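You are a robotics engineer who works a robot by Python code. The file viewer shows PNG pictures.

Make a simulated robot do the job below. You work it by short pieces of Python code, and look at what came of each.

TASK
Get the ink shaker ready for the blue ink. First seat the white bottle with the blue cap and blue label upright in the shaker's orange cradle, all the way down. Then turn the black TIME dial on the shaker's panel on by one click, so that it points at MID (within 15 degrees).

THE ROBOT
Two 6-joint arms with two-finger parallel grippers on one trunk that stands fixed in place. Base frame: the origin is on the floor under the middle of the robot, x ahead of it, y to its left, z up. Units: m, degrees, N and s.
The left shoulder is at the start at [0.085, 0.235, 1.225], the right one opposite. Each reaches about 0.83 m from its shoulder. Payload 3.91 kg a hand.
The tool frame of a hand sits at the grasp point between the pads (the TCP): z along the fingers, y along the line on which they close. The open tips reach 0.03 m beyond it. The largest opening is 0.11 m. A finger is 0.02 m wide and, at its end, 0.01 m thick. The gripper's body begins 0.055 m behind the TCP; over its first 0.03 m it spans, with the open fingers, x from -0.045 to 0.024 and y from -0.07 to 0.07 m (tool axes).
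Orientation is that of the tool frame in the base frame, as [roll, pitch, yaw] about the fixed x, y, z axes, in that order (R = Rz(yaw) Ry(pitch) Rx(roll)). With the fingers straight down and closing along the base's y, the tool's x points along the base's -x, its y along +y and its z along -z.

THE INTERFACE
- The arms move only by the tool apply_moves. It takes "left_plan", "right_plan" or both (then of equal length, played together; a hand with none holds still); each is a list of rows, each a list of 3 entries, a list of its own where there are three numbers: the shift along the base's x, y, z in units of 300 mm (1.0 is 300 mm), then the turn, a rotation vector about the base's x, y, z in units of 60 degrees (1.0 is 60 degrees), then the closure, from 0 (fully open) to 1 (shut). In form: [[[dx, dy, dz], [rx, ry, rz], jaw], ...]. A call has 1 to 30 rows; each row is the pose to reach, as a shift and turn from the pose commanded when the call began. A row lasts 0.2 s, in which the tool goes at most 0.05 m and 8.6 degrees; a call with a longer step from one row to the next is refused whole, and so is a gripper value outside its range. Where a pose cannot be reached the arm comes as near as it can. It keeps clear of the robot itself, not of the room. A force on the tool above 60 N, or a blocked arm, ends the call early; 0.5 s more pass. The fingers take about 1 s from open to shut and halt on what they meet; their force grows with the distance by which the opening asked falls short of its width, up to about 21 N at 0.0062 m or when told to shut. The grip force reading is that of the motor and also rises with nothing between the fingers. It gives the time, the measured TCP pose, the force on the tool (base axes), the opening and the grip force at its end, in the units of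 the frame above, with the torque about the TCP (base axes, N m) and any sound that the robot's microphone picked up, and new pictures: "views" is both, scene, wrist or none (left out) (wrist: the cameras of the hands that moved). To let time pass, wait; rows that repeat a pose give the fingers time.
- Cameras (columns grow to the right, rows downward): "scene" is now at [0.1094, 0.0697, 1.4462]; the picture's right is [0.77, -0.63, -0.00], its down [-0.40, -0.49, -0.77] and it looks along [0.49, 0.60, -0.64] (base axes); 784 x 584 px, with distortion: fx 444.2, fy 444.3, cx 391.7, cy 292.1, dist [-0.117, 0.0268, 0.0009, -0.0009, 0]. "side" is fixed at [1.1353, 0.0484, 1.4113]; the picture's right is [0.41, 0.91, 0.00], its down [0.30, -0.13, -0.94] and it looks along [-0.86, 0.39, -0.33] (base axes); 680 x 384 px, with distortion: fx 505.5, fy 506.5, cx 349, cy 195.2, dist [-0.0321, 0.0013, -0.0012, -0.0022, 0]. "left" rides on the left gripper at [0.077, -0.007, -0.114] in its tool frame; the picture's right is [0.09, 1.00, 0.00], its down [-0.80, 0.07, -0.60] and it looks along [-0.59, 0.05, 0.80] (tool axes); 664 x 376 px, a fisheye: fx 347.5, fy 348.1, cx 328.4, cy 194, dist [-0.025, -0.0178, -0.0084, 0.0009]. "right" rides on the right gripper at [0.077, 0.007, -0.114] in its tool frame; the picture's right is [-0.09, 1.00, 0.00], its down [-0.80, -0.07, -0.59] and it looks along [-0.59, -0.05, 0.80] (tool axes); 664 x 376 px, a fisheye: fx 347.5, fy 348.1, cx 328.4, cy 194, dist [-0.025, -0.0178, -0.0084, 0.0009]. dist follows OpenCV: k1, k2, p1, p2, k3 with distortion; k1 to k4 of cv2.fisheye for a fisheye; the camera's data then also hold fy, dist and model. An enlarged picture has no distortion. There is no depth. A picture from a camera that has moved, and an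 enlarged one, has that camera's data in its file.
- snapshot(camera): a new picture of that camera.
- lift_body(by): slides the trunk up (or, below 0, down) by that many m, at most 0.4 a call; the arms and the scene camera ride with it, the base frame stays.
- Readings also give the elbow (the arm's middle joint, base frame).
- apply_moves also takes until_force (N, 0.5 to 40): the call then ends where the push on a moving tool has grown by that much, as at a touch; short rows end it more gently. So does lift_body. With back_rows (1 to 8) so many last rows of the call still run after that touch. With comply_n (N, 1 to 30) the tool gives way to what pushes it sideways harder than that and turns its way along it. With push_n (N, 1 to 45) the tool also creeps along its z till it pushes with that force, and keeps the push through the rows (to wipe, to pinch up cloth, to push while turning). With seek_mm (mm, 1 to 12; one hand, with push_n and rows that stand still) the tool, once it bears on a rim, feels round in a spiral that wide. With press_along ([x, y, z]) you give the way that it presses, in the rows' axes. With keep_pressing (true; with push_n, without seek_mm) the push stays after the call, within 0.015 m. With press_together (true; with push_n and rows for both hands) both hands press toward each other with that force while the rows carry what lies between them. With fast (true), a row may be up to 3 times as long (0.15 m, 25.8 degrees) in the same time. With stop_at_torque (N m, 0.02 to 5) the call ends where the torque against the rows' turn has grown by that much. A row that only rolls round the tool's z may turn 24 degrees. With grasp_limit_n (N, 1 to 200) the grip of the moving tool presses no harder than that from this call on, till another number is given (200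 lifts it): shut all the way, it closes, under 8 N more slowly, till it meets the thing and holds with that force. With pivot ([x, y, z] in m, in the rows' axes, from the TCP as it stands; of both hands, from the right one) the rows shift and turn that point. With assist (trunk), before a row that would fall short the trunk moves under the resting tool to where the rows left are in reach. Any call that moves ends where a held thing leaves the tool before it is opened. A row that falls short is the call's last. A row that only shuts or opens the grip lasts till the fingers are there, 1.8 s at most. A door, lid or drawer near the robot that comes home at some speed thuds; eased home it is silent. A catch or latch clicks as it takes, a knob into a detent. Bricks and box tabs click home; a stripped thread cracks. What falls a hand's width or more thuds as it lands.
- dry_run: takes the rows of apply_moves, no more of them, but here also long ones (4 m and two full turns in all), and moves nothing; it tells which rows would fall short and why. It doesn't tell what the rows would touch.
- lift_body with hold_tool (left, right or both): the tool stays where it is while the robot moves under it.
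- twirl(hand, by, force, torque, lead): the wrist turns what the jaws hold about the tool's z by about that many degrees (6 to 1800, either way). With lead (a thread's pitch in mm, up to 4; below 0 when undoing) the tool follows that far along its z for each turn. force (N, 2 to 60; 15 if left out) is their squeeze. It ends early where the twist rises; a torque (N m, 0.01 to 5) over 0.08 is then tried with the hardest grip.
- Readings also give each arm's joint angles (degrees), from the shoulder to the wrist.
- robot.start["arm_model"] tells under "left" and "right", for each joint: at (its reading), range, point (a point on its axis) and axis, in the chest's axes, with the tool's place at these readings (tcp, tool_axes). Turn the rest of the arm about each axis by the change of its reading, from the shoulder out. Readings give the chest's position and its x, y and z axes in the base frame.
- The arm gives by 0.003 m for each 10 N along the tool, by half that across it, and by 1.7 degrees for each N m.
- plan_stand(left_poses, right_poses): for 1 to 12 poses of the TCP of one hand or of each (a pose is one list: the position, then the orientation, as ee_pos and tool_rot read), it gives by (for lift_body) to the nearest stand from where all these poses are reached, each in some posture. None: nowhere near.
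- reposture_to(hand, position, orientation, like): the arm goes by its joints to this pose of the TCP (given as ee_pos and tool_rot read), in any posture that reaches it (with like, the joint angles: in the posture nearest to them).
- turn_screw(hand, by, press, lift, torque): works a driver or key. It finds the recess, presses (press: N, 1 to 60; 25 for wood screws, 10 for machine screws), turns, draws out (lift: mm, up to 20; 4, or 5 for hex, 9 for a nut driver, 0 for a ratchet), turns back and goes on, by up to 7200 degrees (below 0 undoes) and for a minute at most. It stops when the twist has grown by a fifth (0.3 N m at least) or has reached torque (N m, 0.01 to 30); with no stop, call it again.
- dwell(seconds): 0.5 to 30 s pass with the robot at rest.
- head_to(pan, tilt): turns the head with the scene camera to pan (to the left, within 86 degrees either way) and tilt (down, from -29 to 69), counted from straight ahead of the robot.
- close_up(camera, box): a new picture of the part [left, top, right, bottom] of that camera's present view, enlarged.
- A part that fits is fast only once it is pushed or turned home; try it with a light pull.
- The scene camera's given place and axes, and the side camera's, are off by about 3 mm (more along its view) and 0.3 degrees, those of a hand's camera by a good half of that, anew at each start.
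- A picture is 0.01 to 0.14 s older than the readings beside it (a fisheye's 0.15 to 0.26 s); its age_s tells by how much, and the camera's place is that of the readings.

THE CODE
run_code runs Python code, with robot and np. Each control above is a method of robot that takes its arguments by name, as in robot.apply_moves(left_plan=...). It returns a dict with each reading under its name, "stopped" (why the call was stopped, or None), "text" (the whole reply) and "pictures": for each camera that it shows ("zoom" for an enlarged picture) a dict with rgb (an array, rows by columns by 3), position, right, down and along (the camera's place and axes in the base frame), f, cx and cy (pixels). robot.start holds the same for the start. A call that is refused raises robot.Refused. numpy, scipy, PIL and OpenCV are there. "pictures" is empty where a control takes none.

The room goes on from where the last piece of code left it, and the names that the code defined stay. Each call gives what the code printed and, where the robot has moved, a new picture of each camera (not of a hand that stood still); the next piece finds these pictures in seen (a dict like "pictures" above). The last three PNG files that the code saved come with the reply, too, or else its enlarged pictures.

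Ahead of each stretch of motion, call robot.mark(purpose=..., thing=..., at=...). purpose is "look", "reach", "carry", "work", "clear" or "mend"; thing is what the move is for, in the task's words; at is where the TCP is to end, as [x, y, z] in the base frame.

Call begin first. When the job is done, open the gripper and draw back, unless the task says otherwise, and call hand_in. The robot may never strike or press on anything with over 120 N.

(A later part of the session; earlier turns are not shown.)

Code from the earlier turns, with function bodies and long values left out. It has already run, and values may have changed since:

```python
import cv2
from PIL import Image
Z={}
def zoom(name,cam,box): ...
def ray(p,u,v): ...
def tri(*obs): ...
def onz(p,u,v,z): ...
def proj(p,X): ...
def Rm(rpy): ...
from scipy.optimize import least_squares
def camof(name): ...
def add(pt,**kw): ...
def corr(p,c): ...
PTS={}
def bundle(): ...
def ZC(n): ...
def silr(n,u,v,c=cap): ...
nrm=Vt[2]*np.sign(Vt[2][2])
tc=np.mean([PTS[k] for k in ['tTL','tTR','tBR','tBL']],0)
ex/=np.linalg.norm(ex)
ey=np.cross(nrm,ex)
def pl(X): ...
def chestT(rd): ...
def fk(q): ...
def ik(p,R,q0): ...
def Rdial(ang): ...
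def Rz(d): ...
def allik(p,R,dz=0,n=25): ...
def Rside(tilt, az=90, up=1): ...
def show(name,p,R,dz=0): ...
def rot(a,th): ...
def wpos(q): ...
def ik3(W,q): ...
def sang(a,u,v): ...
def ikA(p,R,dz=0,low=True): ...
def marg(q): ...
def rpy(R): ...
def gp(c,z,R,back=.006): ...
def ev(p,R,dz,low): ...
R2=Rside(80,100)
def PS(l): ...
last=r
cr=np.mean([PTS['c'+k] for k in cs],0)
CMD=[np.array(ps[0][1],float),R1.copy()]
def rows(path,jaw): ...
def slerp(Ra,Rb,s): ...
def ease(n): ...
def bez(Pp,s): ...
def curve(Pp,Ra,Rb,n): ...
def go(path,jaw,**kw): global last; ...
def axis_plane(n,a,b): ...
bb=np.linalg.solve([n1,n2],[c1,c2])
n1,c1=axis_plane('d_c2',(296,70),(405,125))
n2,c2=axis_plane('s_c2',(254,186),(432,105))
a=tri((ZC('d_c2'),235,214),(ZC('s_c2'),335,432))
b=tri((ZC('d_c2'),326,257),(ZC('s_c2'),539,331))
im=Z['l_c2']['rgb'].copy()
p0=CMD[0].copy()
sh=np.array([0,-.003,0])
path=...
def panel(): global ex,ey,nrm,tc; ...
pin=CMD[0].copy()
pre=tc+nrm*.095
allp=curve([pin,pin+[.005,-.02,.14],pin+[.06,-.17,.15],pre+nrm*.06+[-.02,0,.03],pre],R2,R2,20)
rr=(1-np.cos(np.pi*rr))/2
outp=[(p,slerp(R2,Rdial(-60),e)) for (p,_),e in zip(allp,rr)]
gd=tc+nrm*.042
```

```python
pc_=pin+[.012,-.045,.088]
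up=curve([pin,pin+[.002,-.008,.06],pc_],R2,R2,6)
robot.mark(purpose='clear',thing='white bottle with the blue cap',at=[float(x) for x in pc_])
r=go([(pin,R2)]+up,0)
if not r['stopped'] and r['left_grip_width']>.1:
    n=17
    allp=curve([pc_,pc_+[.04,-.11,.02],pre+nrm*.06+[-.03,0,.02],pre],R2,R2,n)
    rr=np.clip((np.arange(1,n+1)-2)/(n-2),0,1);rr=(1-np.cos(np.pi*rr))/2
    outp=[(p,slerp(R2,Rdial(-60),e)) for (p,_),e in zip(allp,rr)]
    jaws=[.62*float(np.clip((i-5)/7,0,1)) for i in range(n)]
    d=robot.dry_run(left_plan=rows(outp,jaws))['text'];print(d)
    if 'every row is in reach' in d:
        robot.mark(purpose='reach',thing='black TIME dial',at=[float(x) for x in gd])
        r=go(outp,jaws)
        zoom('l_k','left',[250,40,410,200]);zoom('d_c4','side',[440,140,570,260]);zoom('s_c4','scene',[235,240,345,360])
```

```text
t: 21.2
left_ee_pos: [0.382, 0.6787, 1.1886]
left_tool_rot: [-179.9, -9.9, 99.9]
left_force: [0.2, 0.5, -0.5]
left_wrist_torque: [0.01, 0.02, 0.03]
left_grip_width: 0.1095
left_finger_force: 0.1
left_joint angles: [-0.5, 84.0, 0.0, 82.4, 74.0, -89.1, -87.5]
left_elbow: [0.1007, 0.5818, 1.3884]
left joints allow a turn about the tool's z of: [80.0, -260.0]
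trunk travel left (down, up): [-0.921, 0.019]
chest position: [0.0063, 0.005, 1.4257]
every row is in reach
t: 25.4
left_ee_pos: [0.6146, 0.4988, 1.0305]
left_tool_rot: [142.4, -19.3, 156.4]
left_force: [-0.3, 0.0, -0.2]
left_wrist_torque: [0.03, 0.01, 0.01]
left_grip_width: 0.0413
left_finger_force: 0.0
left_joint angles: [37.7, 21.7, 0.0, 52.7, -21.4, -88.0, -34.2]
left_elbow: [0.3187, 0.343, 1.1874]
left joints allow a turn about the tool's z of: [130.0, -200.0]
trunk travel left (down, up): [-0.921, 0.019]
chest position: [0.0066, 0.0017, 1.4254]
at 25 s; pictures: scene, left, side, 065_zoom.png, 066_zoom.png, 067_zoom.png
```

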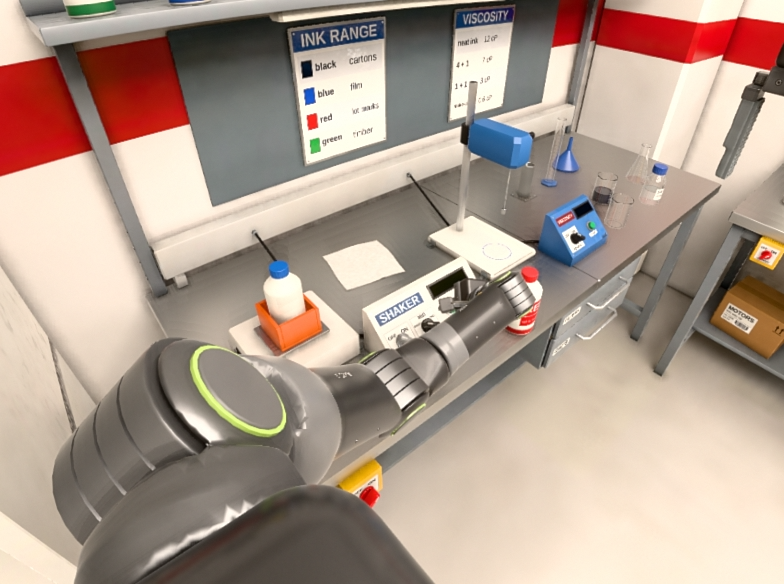

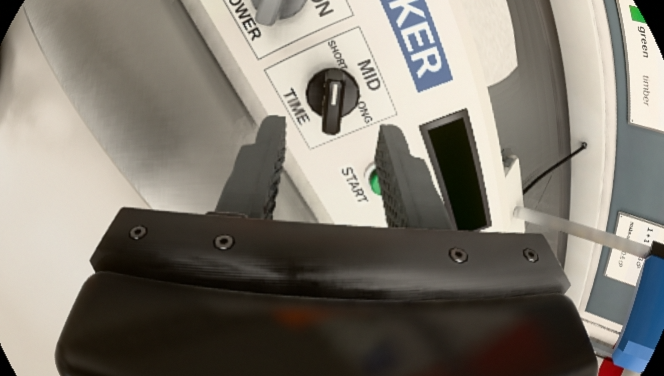

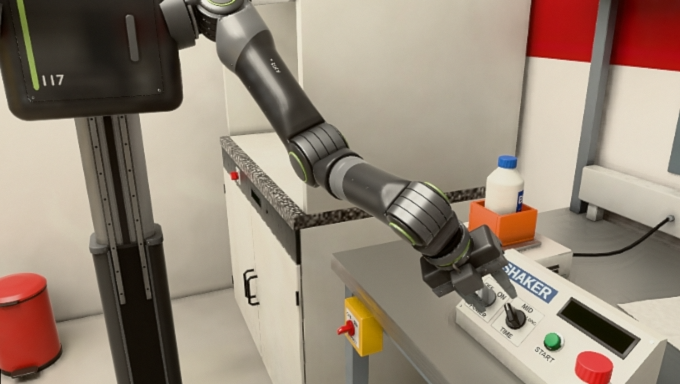

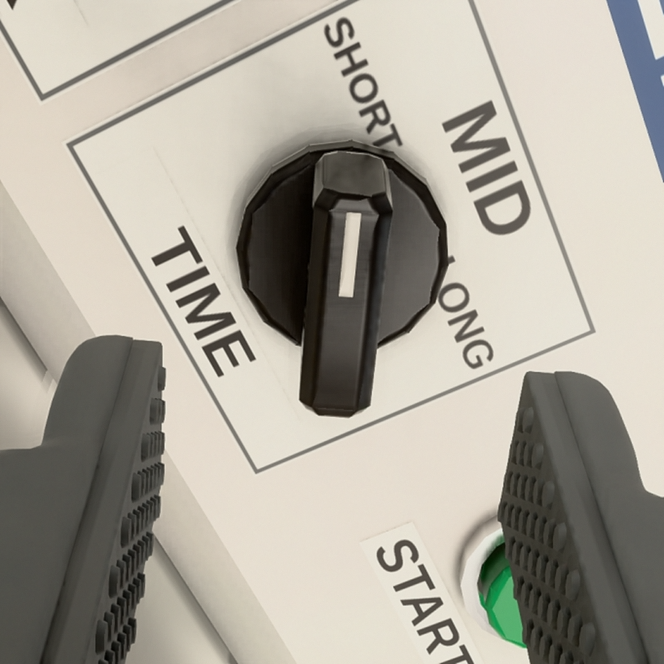

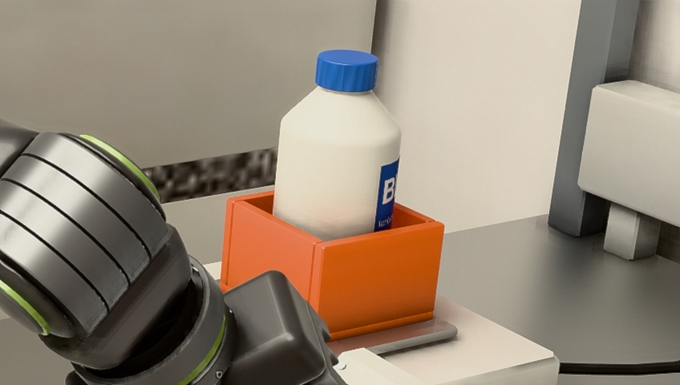

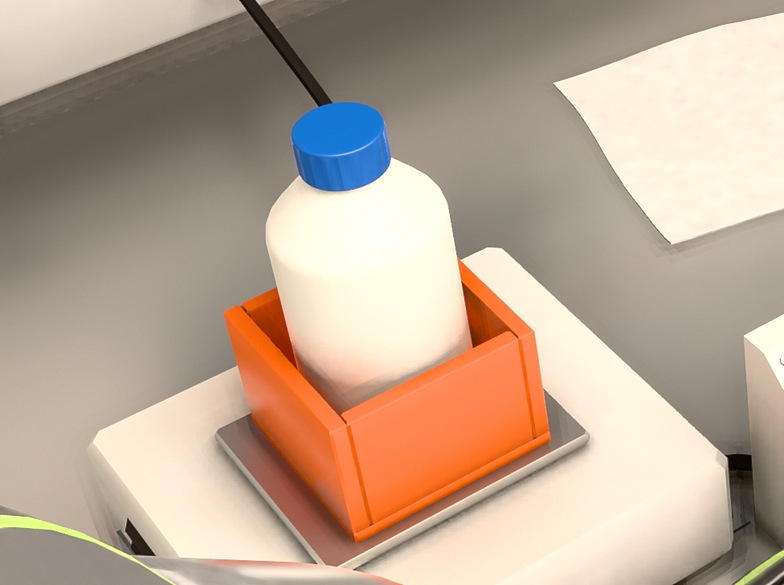

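```python
print('cap now',tri((ZC('d_c4'),347.5,57),(ZC('s_c4'),338.5,128.5)))
for k,a in dict(tBL=(68,144),tBR=(256,473),tTR=(594,331),pBR=(43,99)).items():
    print(k,proj(ZC('l_k'),PTS[k])[0],a);add(k,l_k=a+(3,))
add('ma',l_k=(353,213,4));add('mb',l_k=(346.5,297,4))
import io,contextlib
with contextlib.redirect_stdout(io.StringIO()): bundle()
panel()
def onpl(n,u,v,h):
    o,d=ray(ZC(n),u,v);return pl(o+d*((tc+nrm*h-o)@nrm)/(d@nrm))
print('box corners',[onpl('l_k',*a,0).round(4) for a in [(68,144),(256,473),(594,331)]])
a=onpl('l_k',351,203,.0295);b=onpl('l_k',336,408,.0295);print('bar ends',a,b,'mid',(a+b)/2,'angle',np.degrees(np.arctan2(*(a-b)[:2])))
print('bar sides',onpl('l_k',307,300,.026),onpl('l_k',383,305,.026))
print('MID',onpl('l_k',487,170,0))
for h in (.004,.006,.008,.01):
    W=np.array([onpl('l_k',u,v,h)[:2] for u,v in [(238,250),(247,300),(275,332),(410,332),(440,290),(447,245)]])
    s=least_squares(lambda x:np.linalg.norm(W-x[:2],axis=1)-x[2],[0,0,.016]);print(h,s.x)
print('tcp in panel',pl(np.array(last['left_ee_pos'])),'cmd',pl(CMD[0]))
```

```text
cap now (array([0.371 , 0.7277, 1.1472]), [0.2, 0.2])
tBL [ 69.0736 137.89  ] (68, 144)
tBR [258.3353 468.6805] (256, 473)
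tTR [599.5386 327.3556] (594, 331)
pBR [40.9915 90.0596] (43, 99)
tc [0.6165 0.5629 0.959 ] n [-0.0019 -0.6656  0.7463] [-0.0129  0.0073  0.0299] [-0.0025  0.0014  0.0298]
box corners [array([-0.0322, -0.0321,  0.    ]), array([ 0.032 , -0.0322,  0.    ]), array([0.0319, 0.0318, 0.    ])]
bar ends [-0.0141  0.0075  0.0295] [ 0.0129 -0.0074  0.0295] mid [-0.0006  0.0001  0.0295] angle -61.159006144767986
bar sides [-0.003  -0.0046  0.026 ] [0.0024 0.0051 0.026 ]
MID [-0.0008  0.0252  0.    ]
0.004 [ 0.0011 -0.0007  0.0168]
0.006 [ 0.0005 -0.0004  0.0166]
0.008 [-0.0002 -0.0001  0.0164]
0.01 [-0.0009  0.0002  0.0163]
tcp in panel [-0.0017 -0.0002  0.0961] cmd [-0.0007  0.0006  0.0957]
at 25 s; pictures: none, as the robot has not moved
```

```python
gd=tc+nrm*.042+ex*.0004+ey*.0005
Rg=Rdial(-60.5)
inn=curve([CMD[0],gd+nrm*.02,gd],CMD[1],Rg,6)
robot.mark(purpose='reach',thing='black TIME dial',at=[float(x) for x in gd])
r=go(inn+[(gd,Rg),(gd,Rg)],[.62,.65,.68,.7,.7,.7,.7,1])
print(pl(np.array(r['left_ee_pos'])))
zoom('l_k2','left',[250,60,410,220]);zoom('d_k2','side',[460,260,570,360])
```

```text
t: 28.6
left_ee_pos: [0.6162, 0.5359, 0.9897]
left_tool_rot: [142.1, -19.2, 156.7]
left_force: [1.8, 1.0, -0.7]
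left_mean force: [-0.31, 0.22, 0.07]
left_wrist_torque: [0.28, 0.01, -0.37]
left_grip_width: 0.0105
left_finger_force: 21.2
left_joint angles: [40.6, 23.5, 0.0, 37.3, -21.1, -75.7, -30.8]
left_elbow: [0.3312, 0.3463, 1.2032]
left joints allow a turn about the tool's z of: [140.0, -200.0]
trunk travel left (down, up): [-0.921, 0.019]
chest position: [0.0081, 0.0035, 1.4256]
[-0.0002  0.0003  0.0409]
at 29 s; pictures: scene, left, side, 070_zoom.png, 071_zoom.png
```

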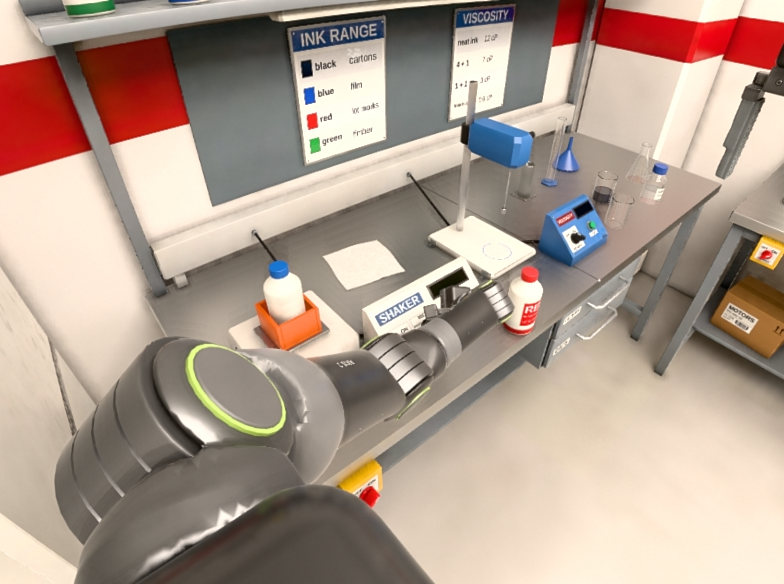

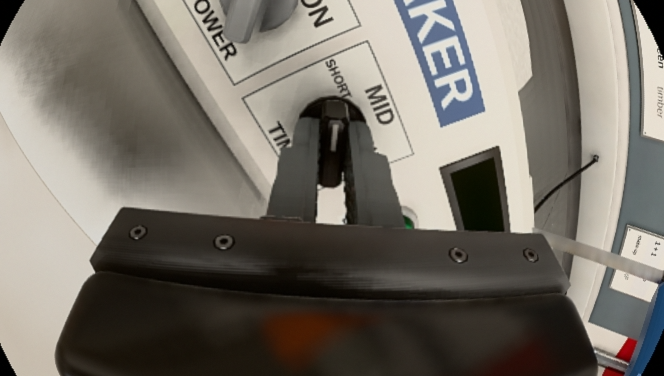

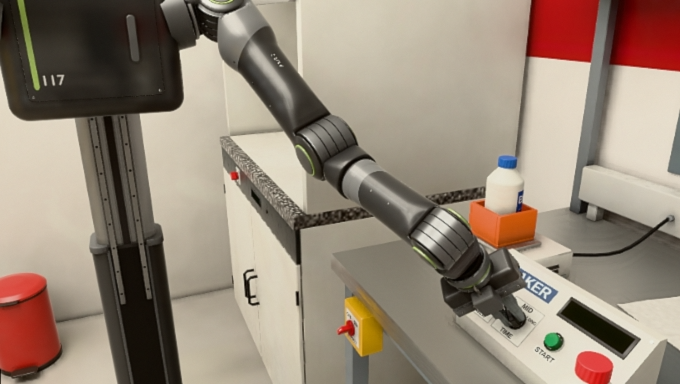

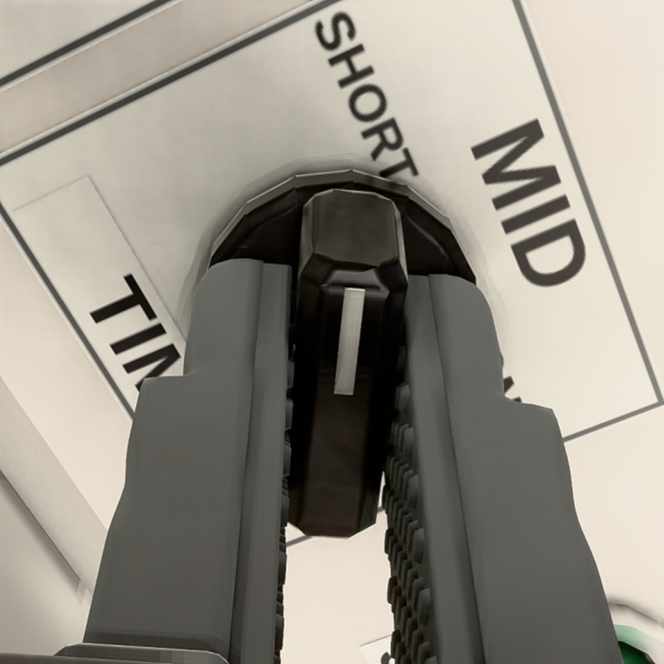

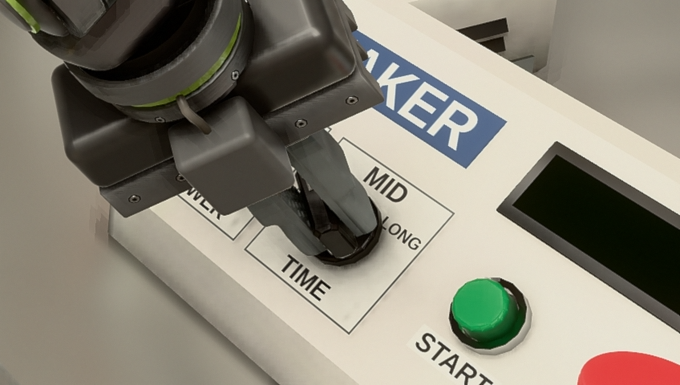

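```python
robot.mark(purpose='work',thing='black TIME dial',at=[float(x) for x in gd])
angs=[-57,-51,-44,-36.5,-29,-21.5,-14,-8,-3,0]
r=go([(gd,Rdial(a)) for a in angs],1,stop_at_torque=1.2)
Rn=Rm(r['left_tool_rot']);print('hand angle',np.degrees(np.arctan2(Rn[:,0]@ex,Rn[:,0]@ey)),pl(np.array(r['left_ee_pos'])),'twist',np.array(r['left_wrist_torque'])@Rn[:,2])
zoom('l_k3','left',[250,40,410,200])
```

```text
t: 30.8
left_ee_pos: [0.6155, 0.5352, 0.9883]
left_tool_rot: [-179.8, -41.6, 89.9]
left_force: [-3.4, -1.2, -0.5]
left_wrist_torque: [0.03, 0.0, 0.07]
left_grip_width: 0.0105
left_finger_force: 21.5
left_joint angles: [41.1, 23.4, 0.0, 36.1, -21.1, -75.4, -90.9]
left_elbow: [0.3316, 0.3501, 1.2037]
left joints allow a turn about the tool's z of: [80.0, -260.0]
trunk travel left (down, up): [-0.921, 0.019]
chest position: [0.0076, 0.0029, 1.4254]
heard: click
hand angle 0.07453253829869323 [-0.0009 -0.0012  0.0403] twist -0.05241550394316044
at 31 s; pictures: scene, left, side, 074_zoom.png
```

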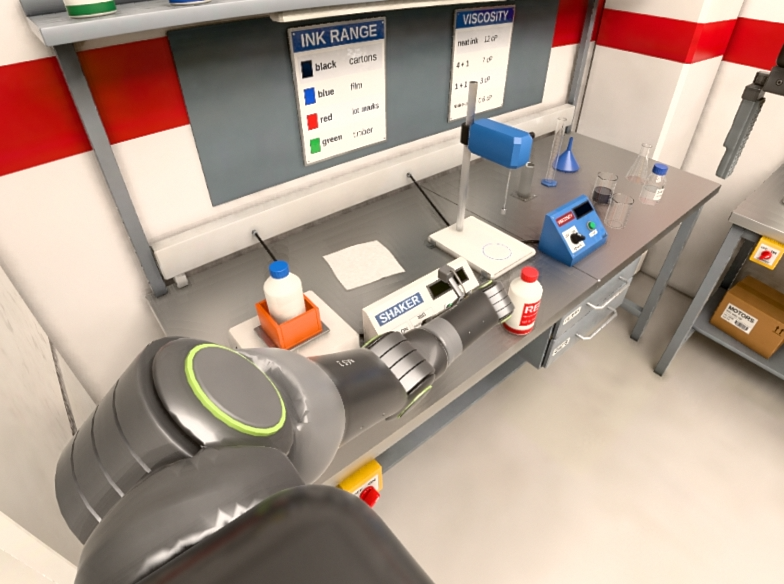

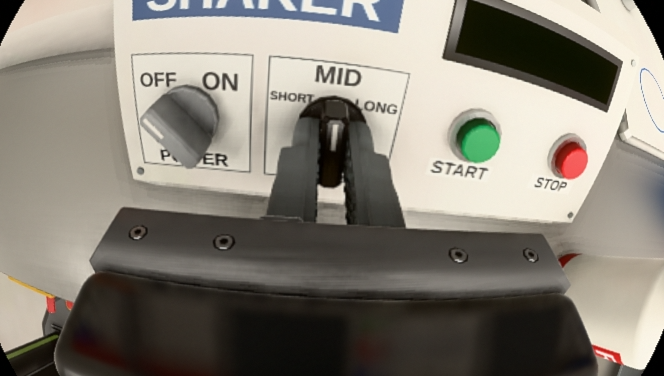

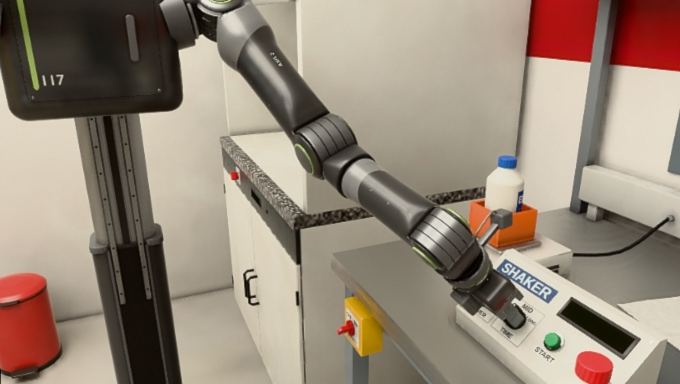

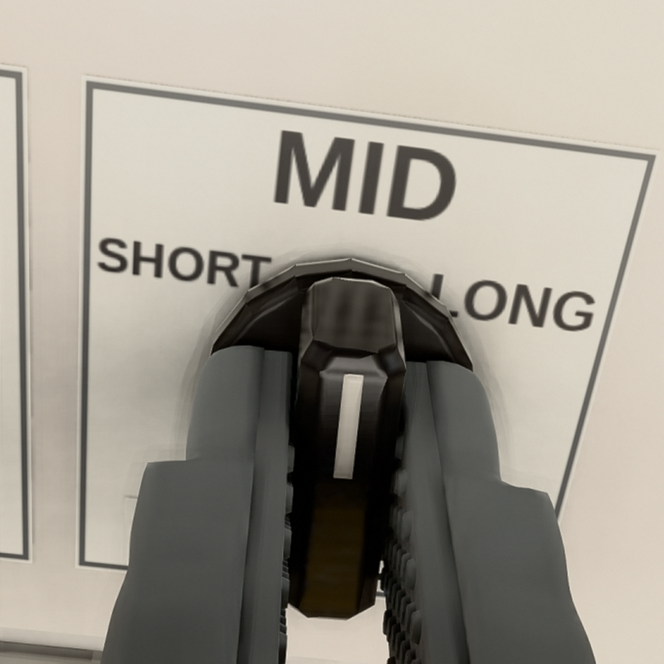

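```python
Re=Rdial(0);pe=tc+nrm*.19
back=curve([gd,pe],Re,Re,9)
jaws=[.68]+[.68 if pl(p)[2]<.085 else 0 for p,_ in back]
d=robot.dry_run(left_plan=rows([(gd,Re)]+back,jaws))['text'];print(d,jaws)
robot.mark(purpose='clear',thing='black TIME dial',at=[float(x) for x in pe])
r=go([(gd,Re)]+back,jaws)
zoom('l_e','left',[240,10,420,130]);zoom('d_e','side',[440,140,640,384]);zoom('s_e','scene',[225,240,425,380])
```

```text
every row is in reach [0.68, 0.68, 0.68, 0.68, 0, 0, 0, 0, 0, 0]
t: 34.6
left_ee_pos: [0.6152, 0.4333, 1.0983]
left_tool_rot: [179.7, -41.5, 90.1]
left_force: [0.8, 0.5, -0.7]
left_wrist_torque: [0.0, 0.0, 0.0]
left_grip_width: 0.1097
left_finger_force: 0.0
left_joint angles: [38.7, 17.2, 0.0, 67.8, -25.8, -103.6, -98.5]
left_elbow: [0.3221, 0.3172, 1.1828]
left joints allow a turn about the tool's z of: [70.0, -270.0]
trunk travel left (down, up): [-0.921, 0.019]
chest position: [0.0081, 0.0025, 1.4254]
at 35 s; pictures: scene, left, side, 078_zoom.png, 079_zoom.png, 080_zoom.png
```

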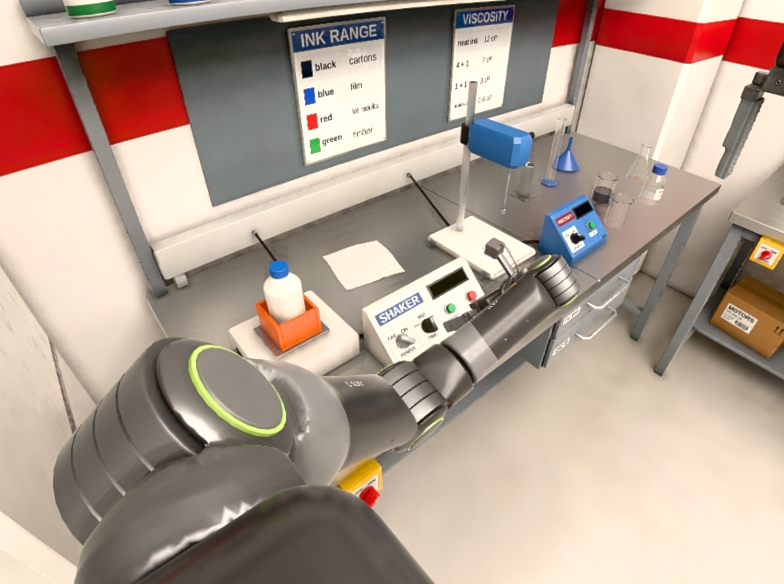

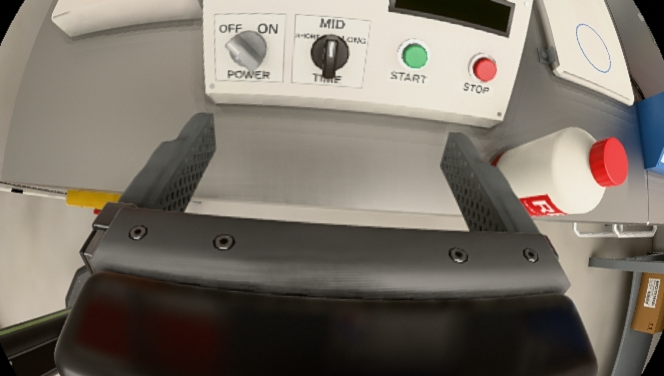

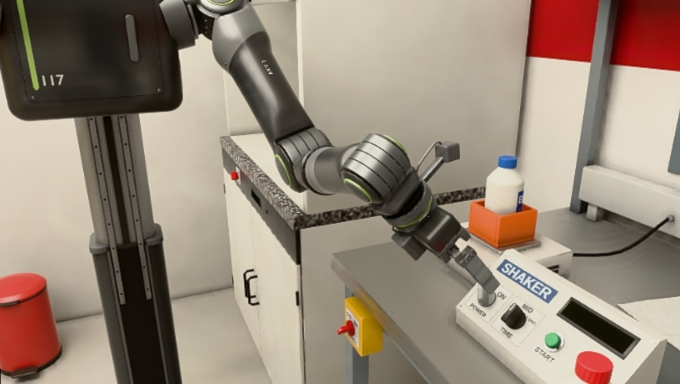

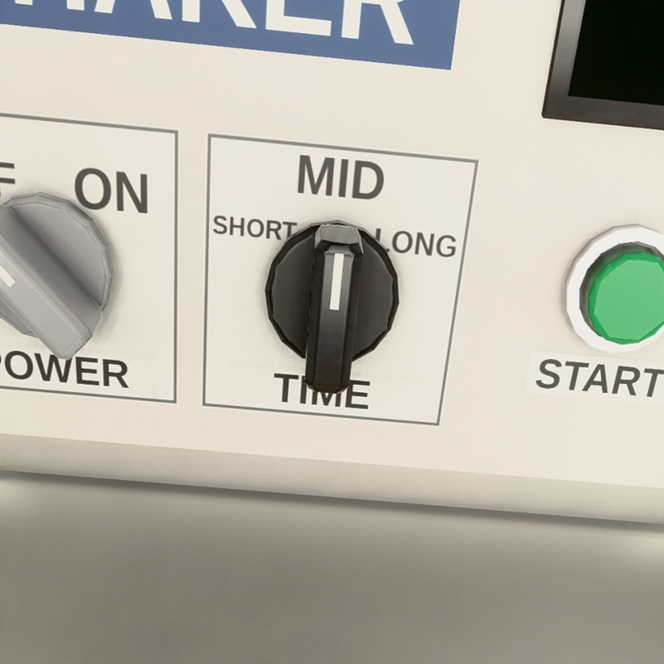

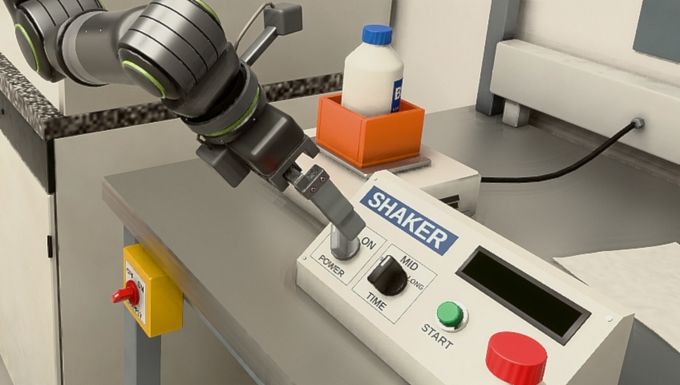

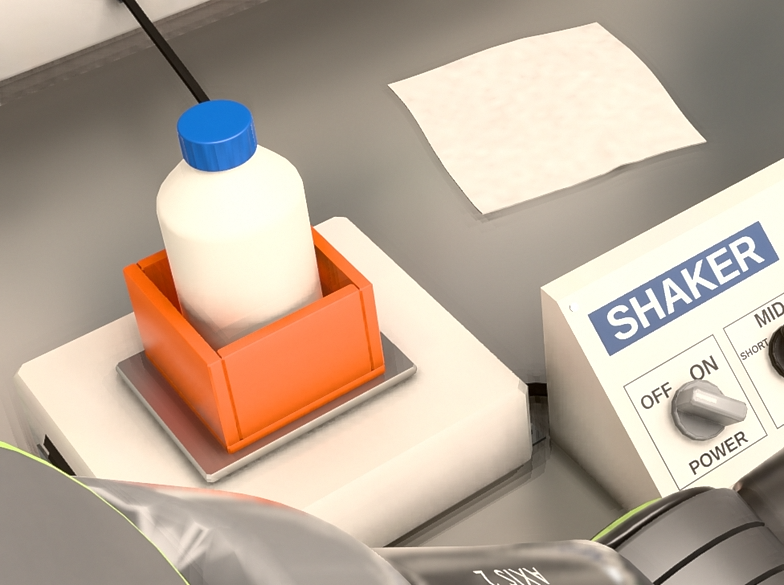

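```python
a=onpl('l_e',338,254,.03);b=onpl('l_e',334.5,309,.03);print('mark angle from MID',np.degrees(np.arctan2(*(a-b)[:2])))
X,e=tri((ZC('d_e'),377.5,28.5),(ZC('s_e'),216,119));print('cap',X,e,'base z',X[2]-.163,'cradle',cr)
```

```text
mark angle from MID -1.3525686962142522
cap [0.3721 0.7278 1.1465] [0.3, 0.3] base z 0.9834772848102877 cradle [0.3709 0.73   1.0438]
at 35 s; pictures: none, as the robot has not moved
```

Request:
hand_in()

```text
Handed in.
```

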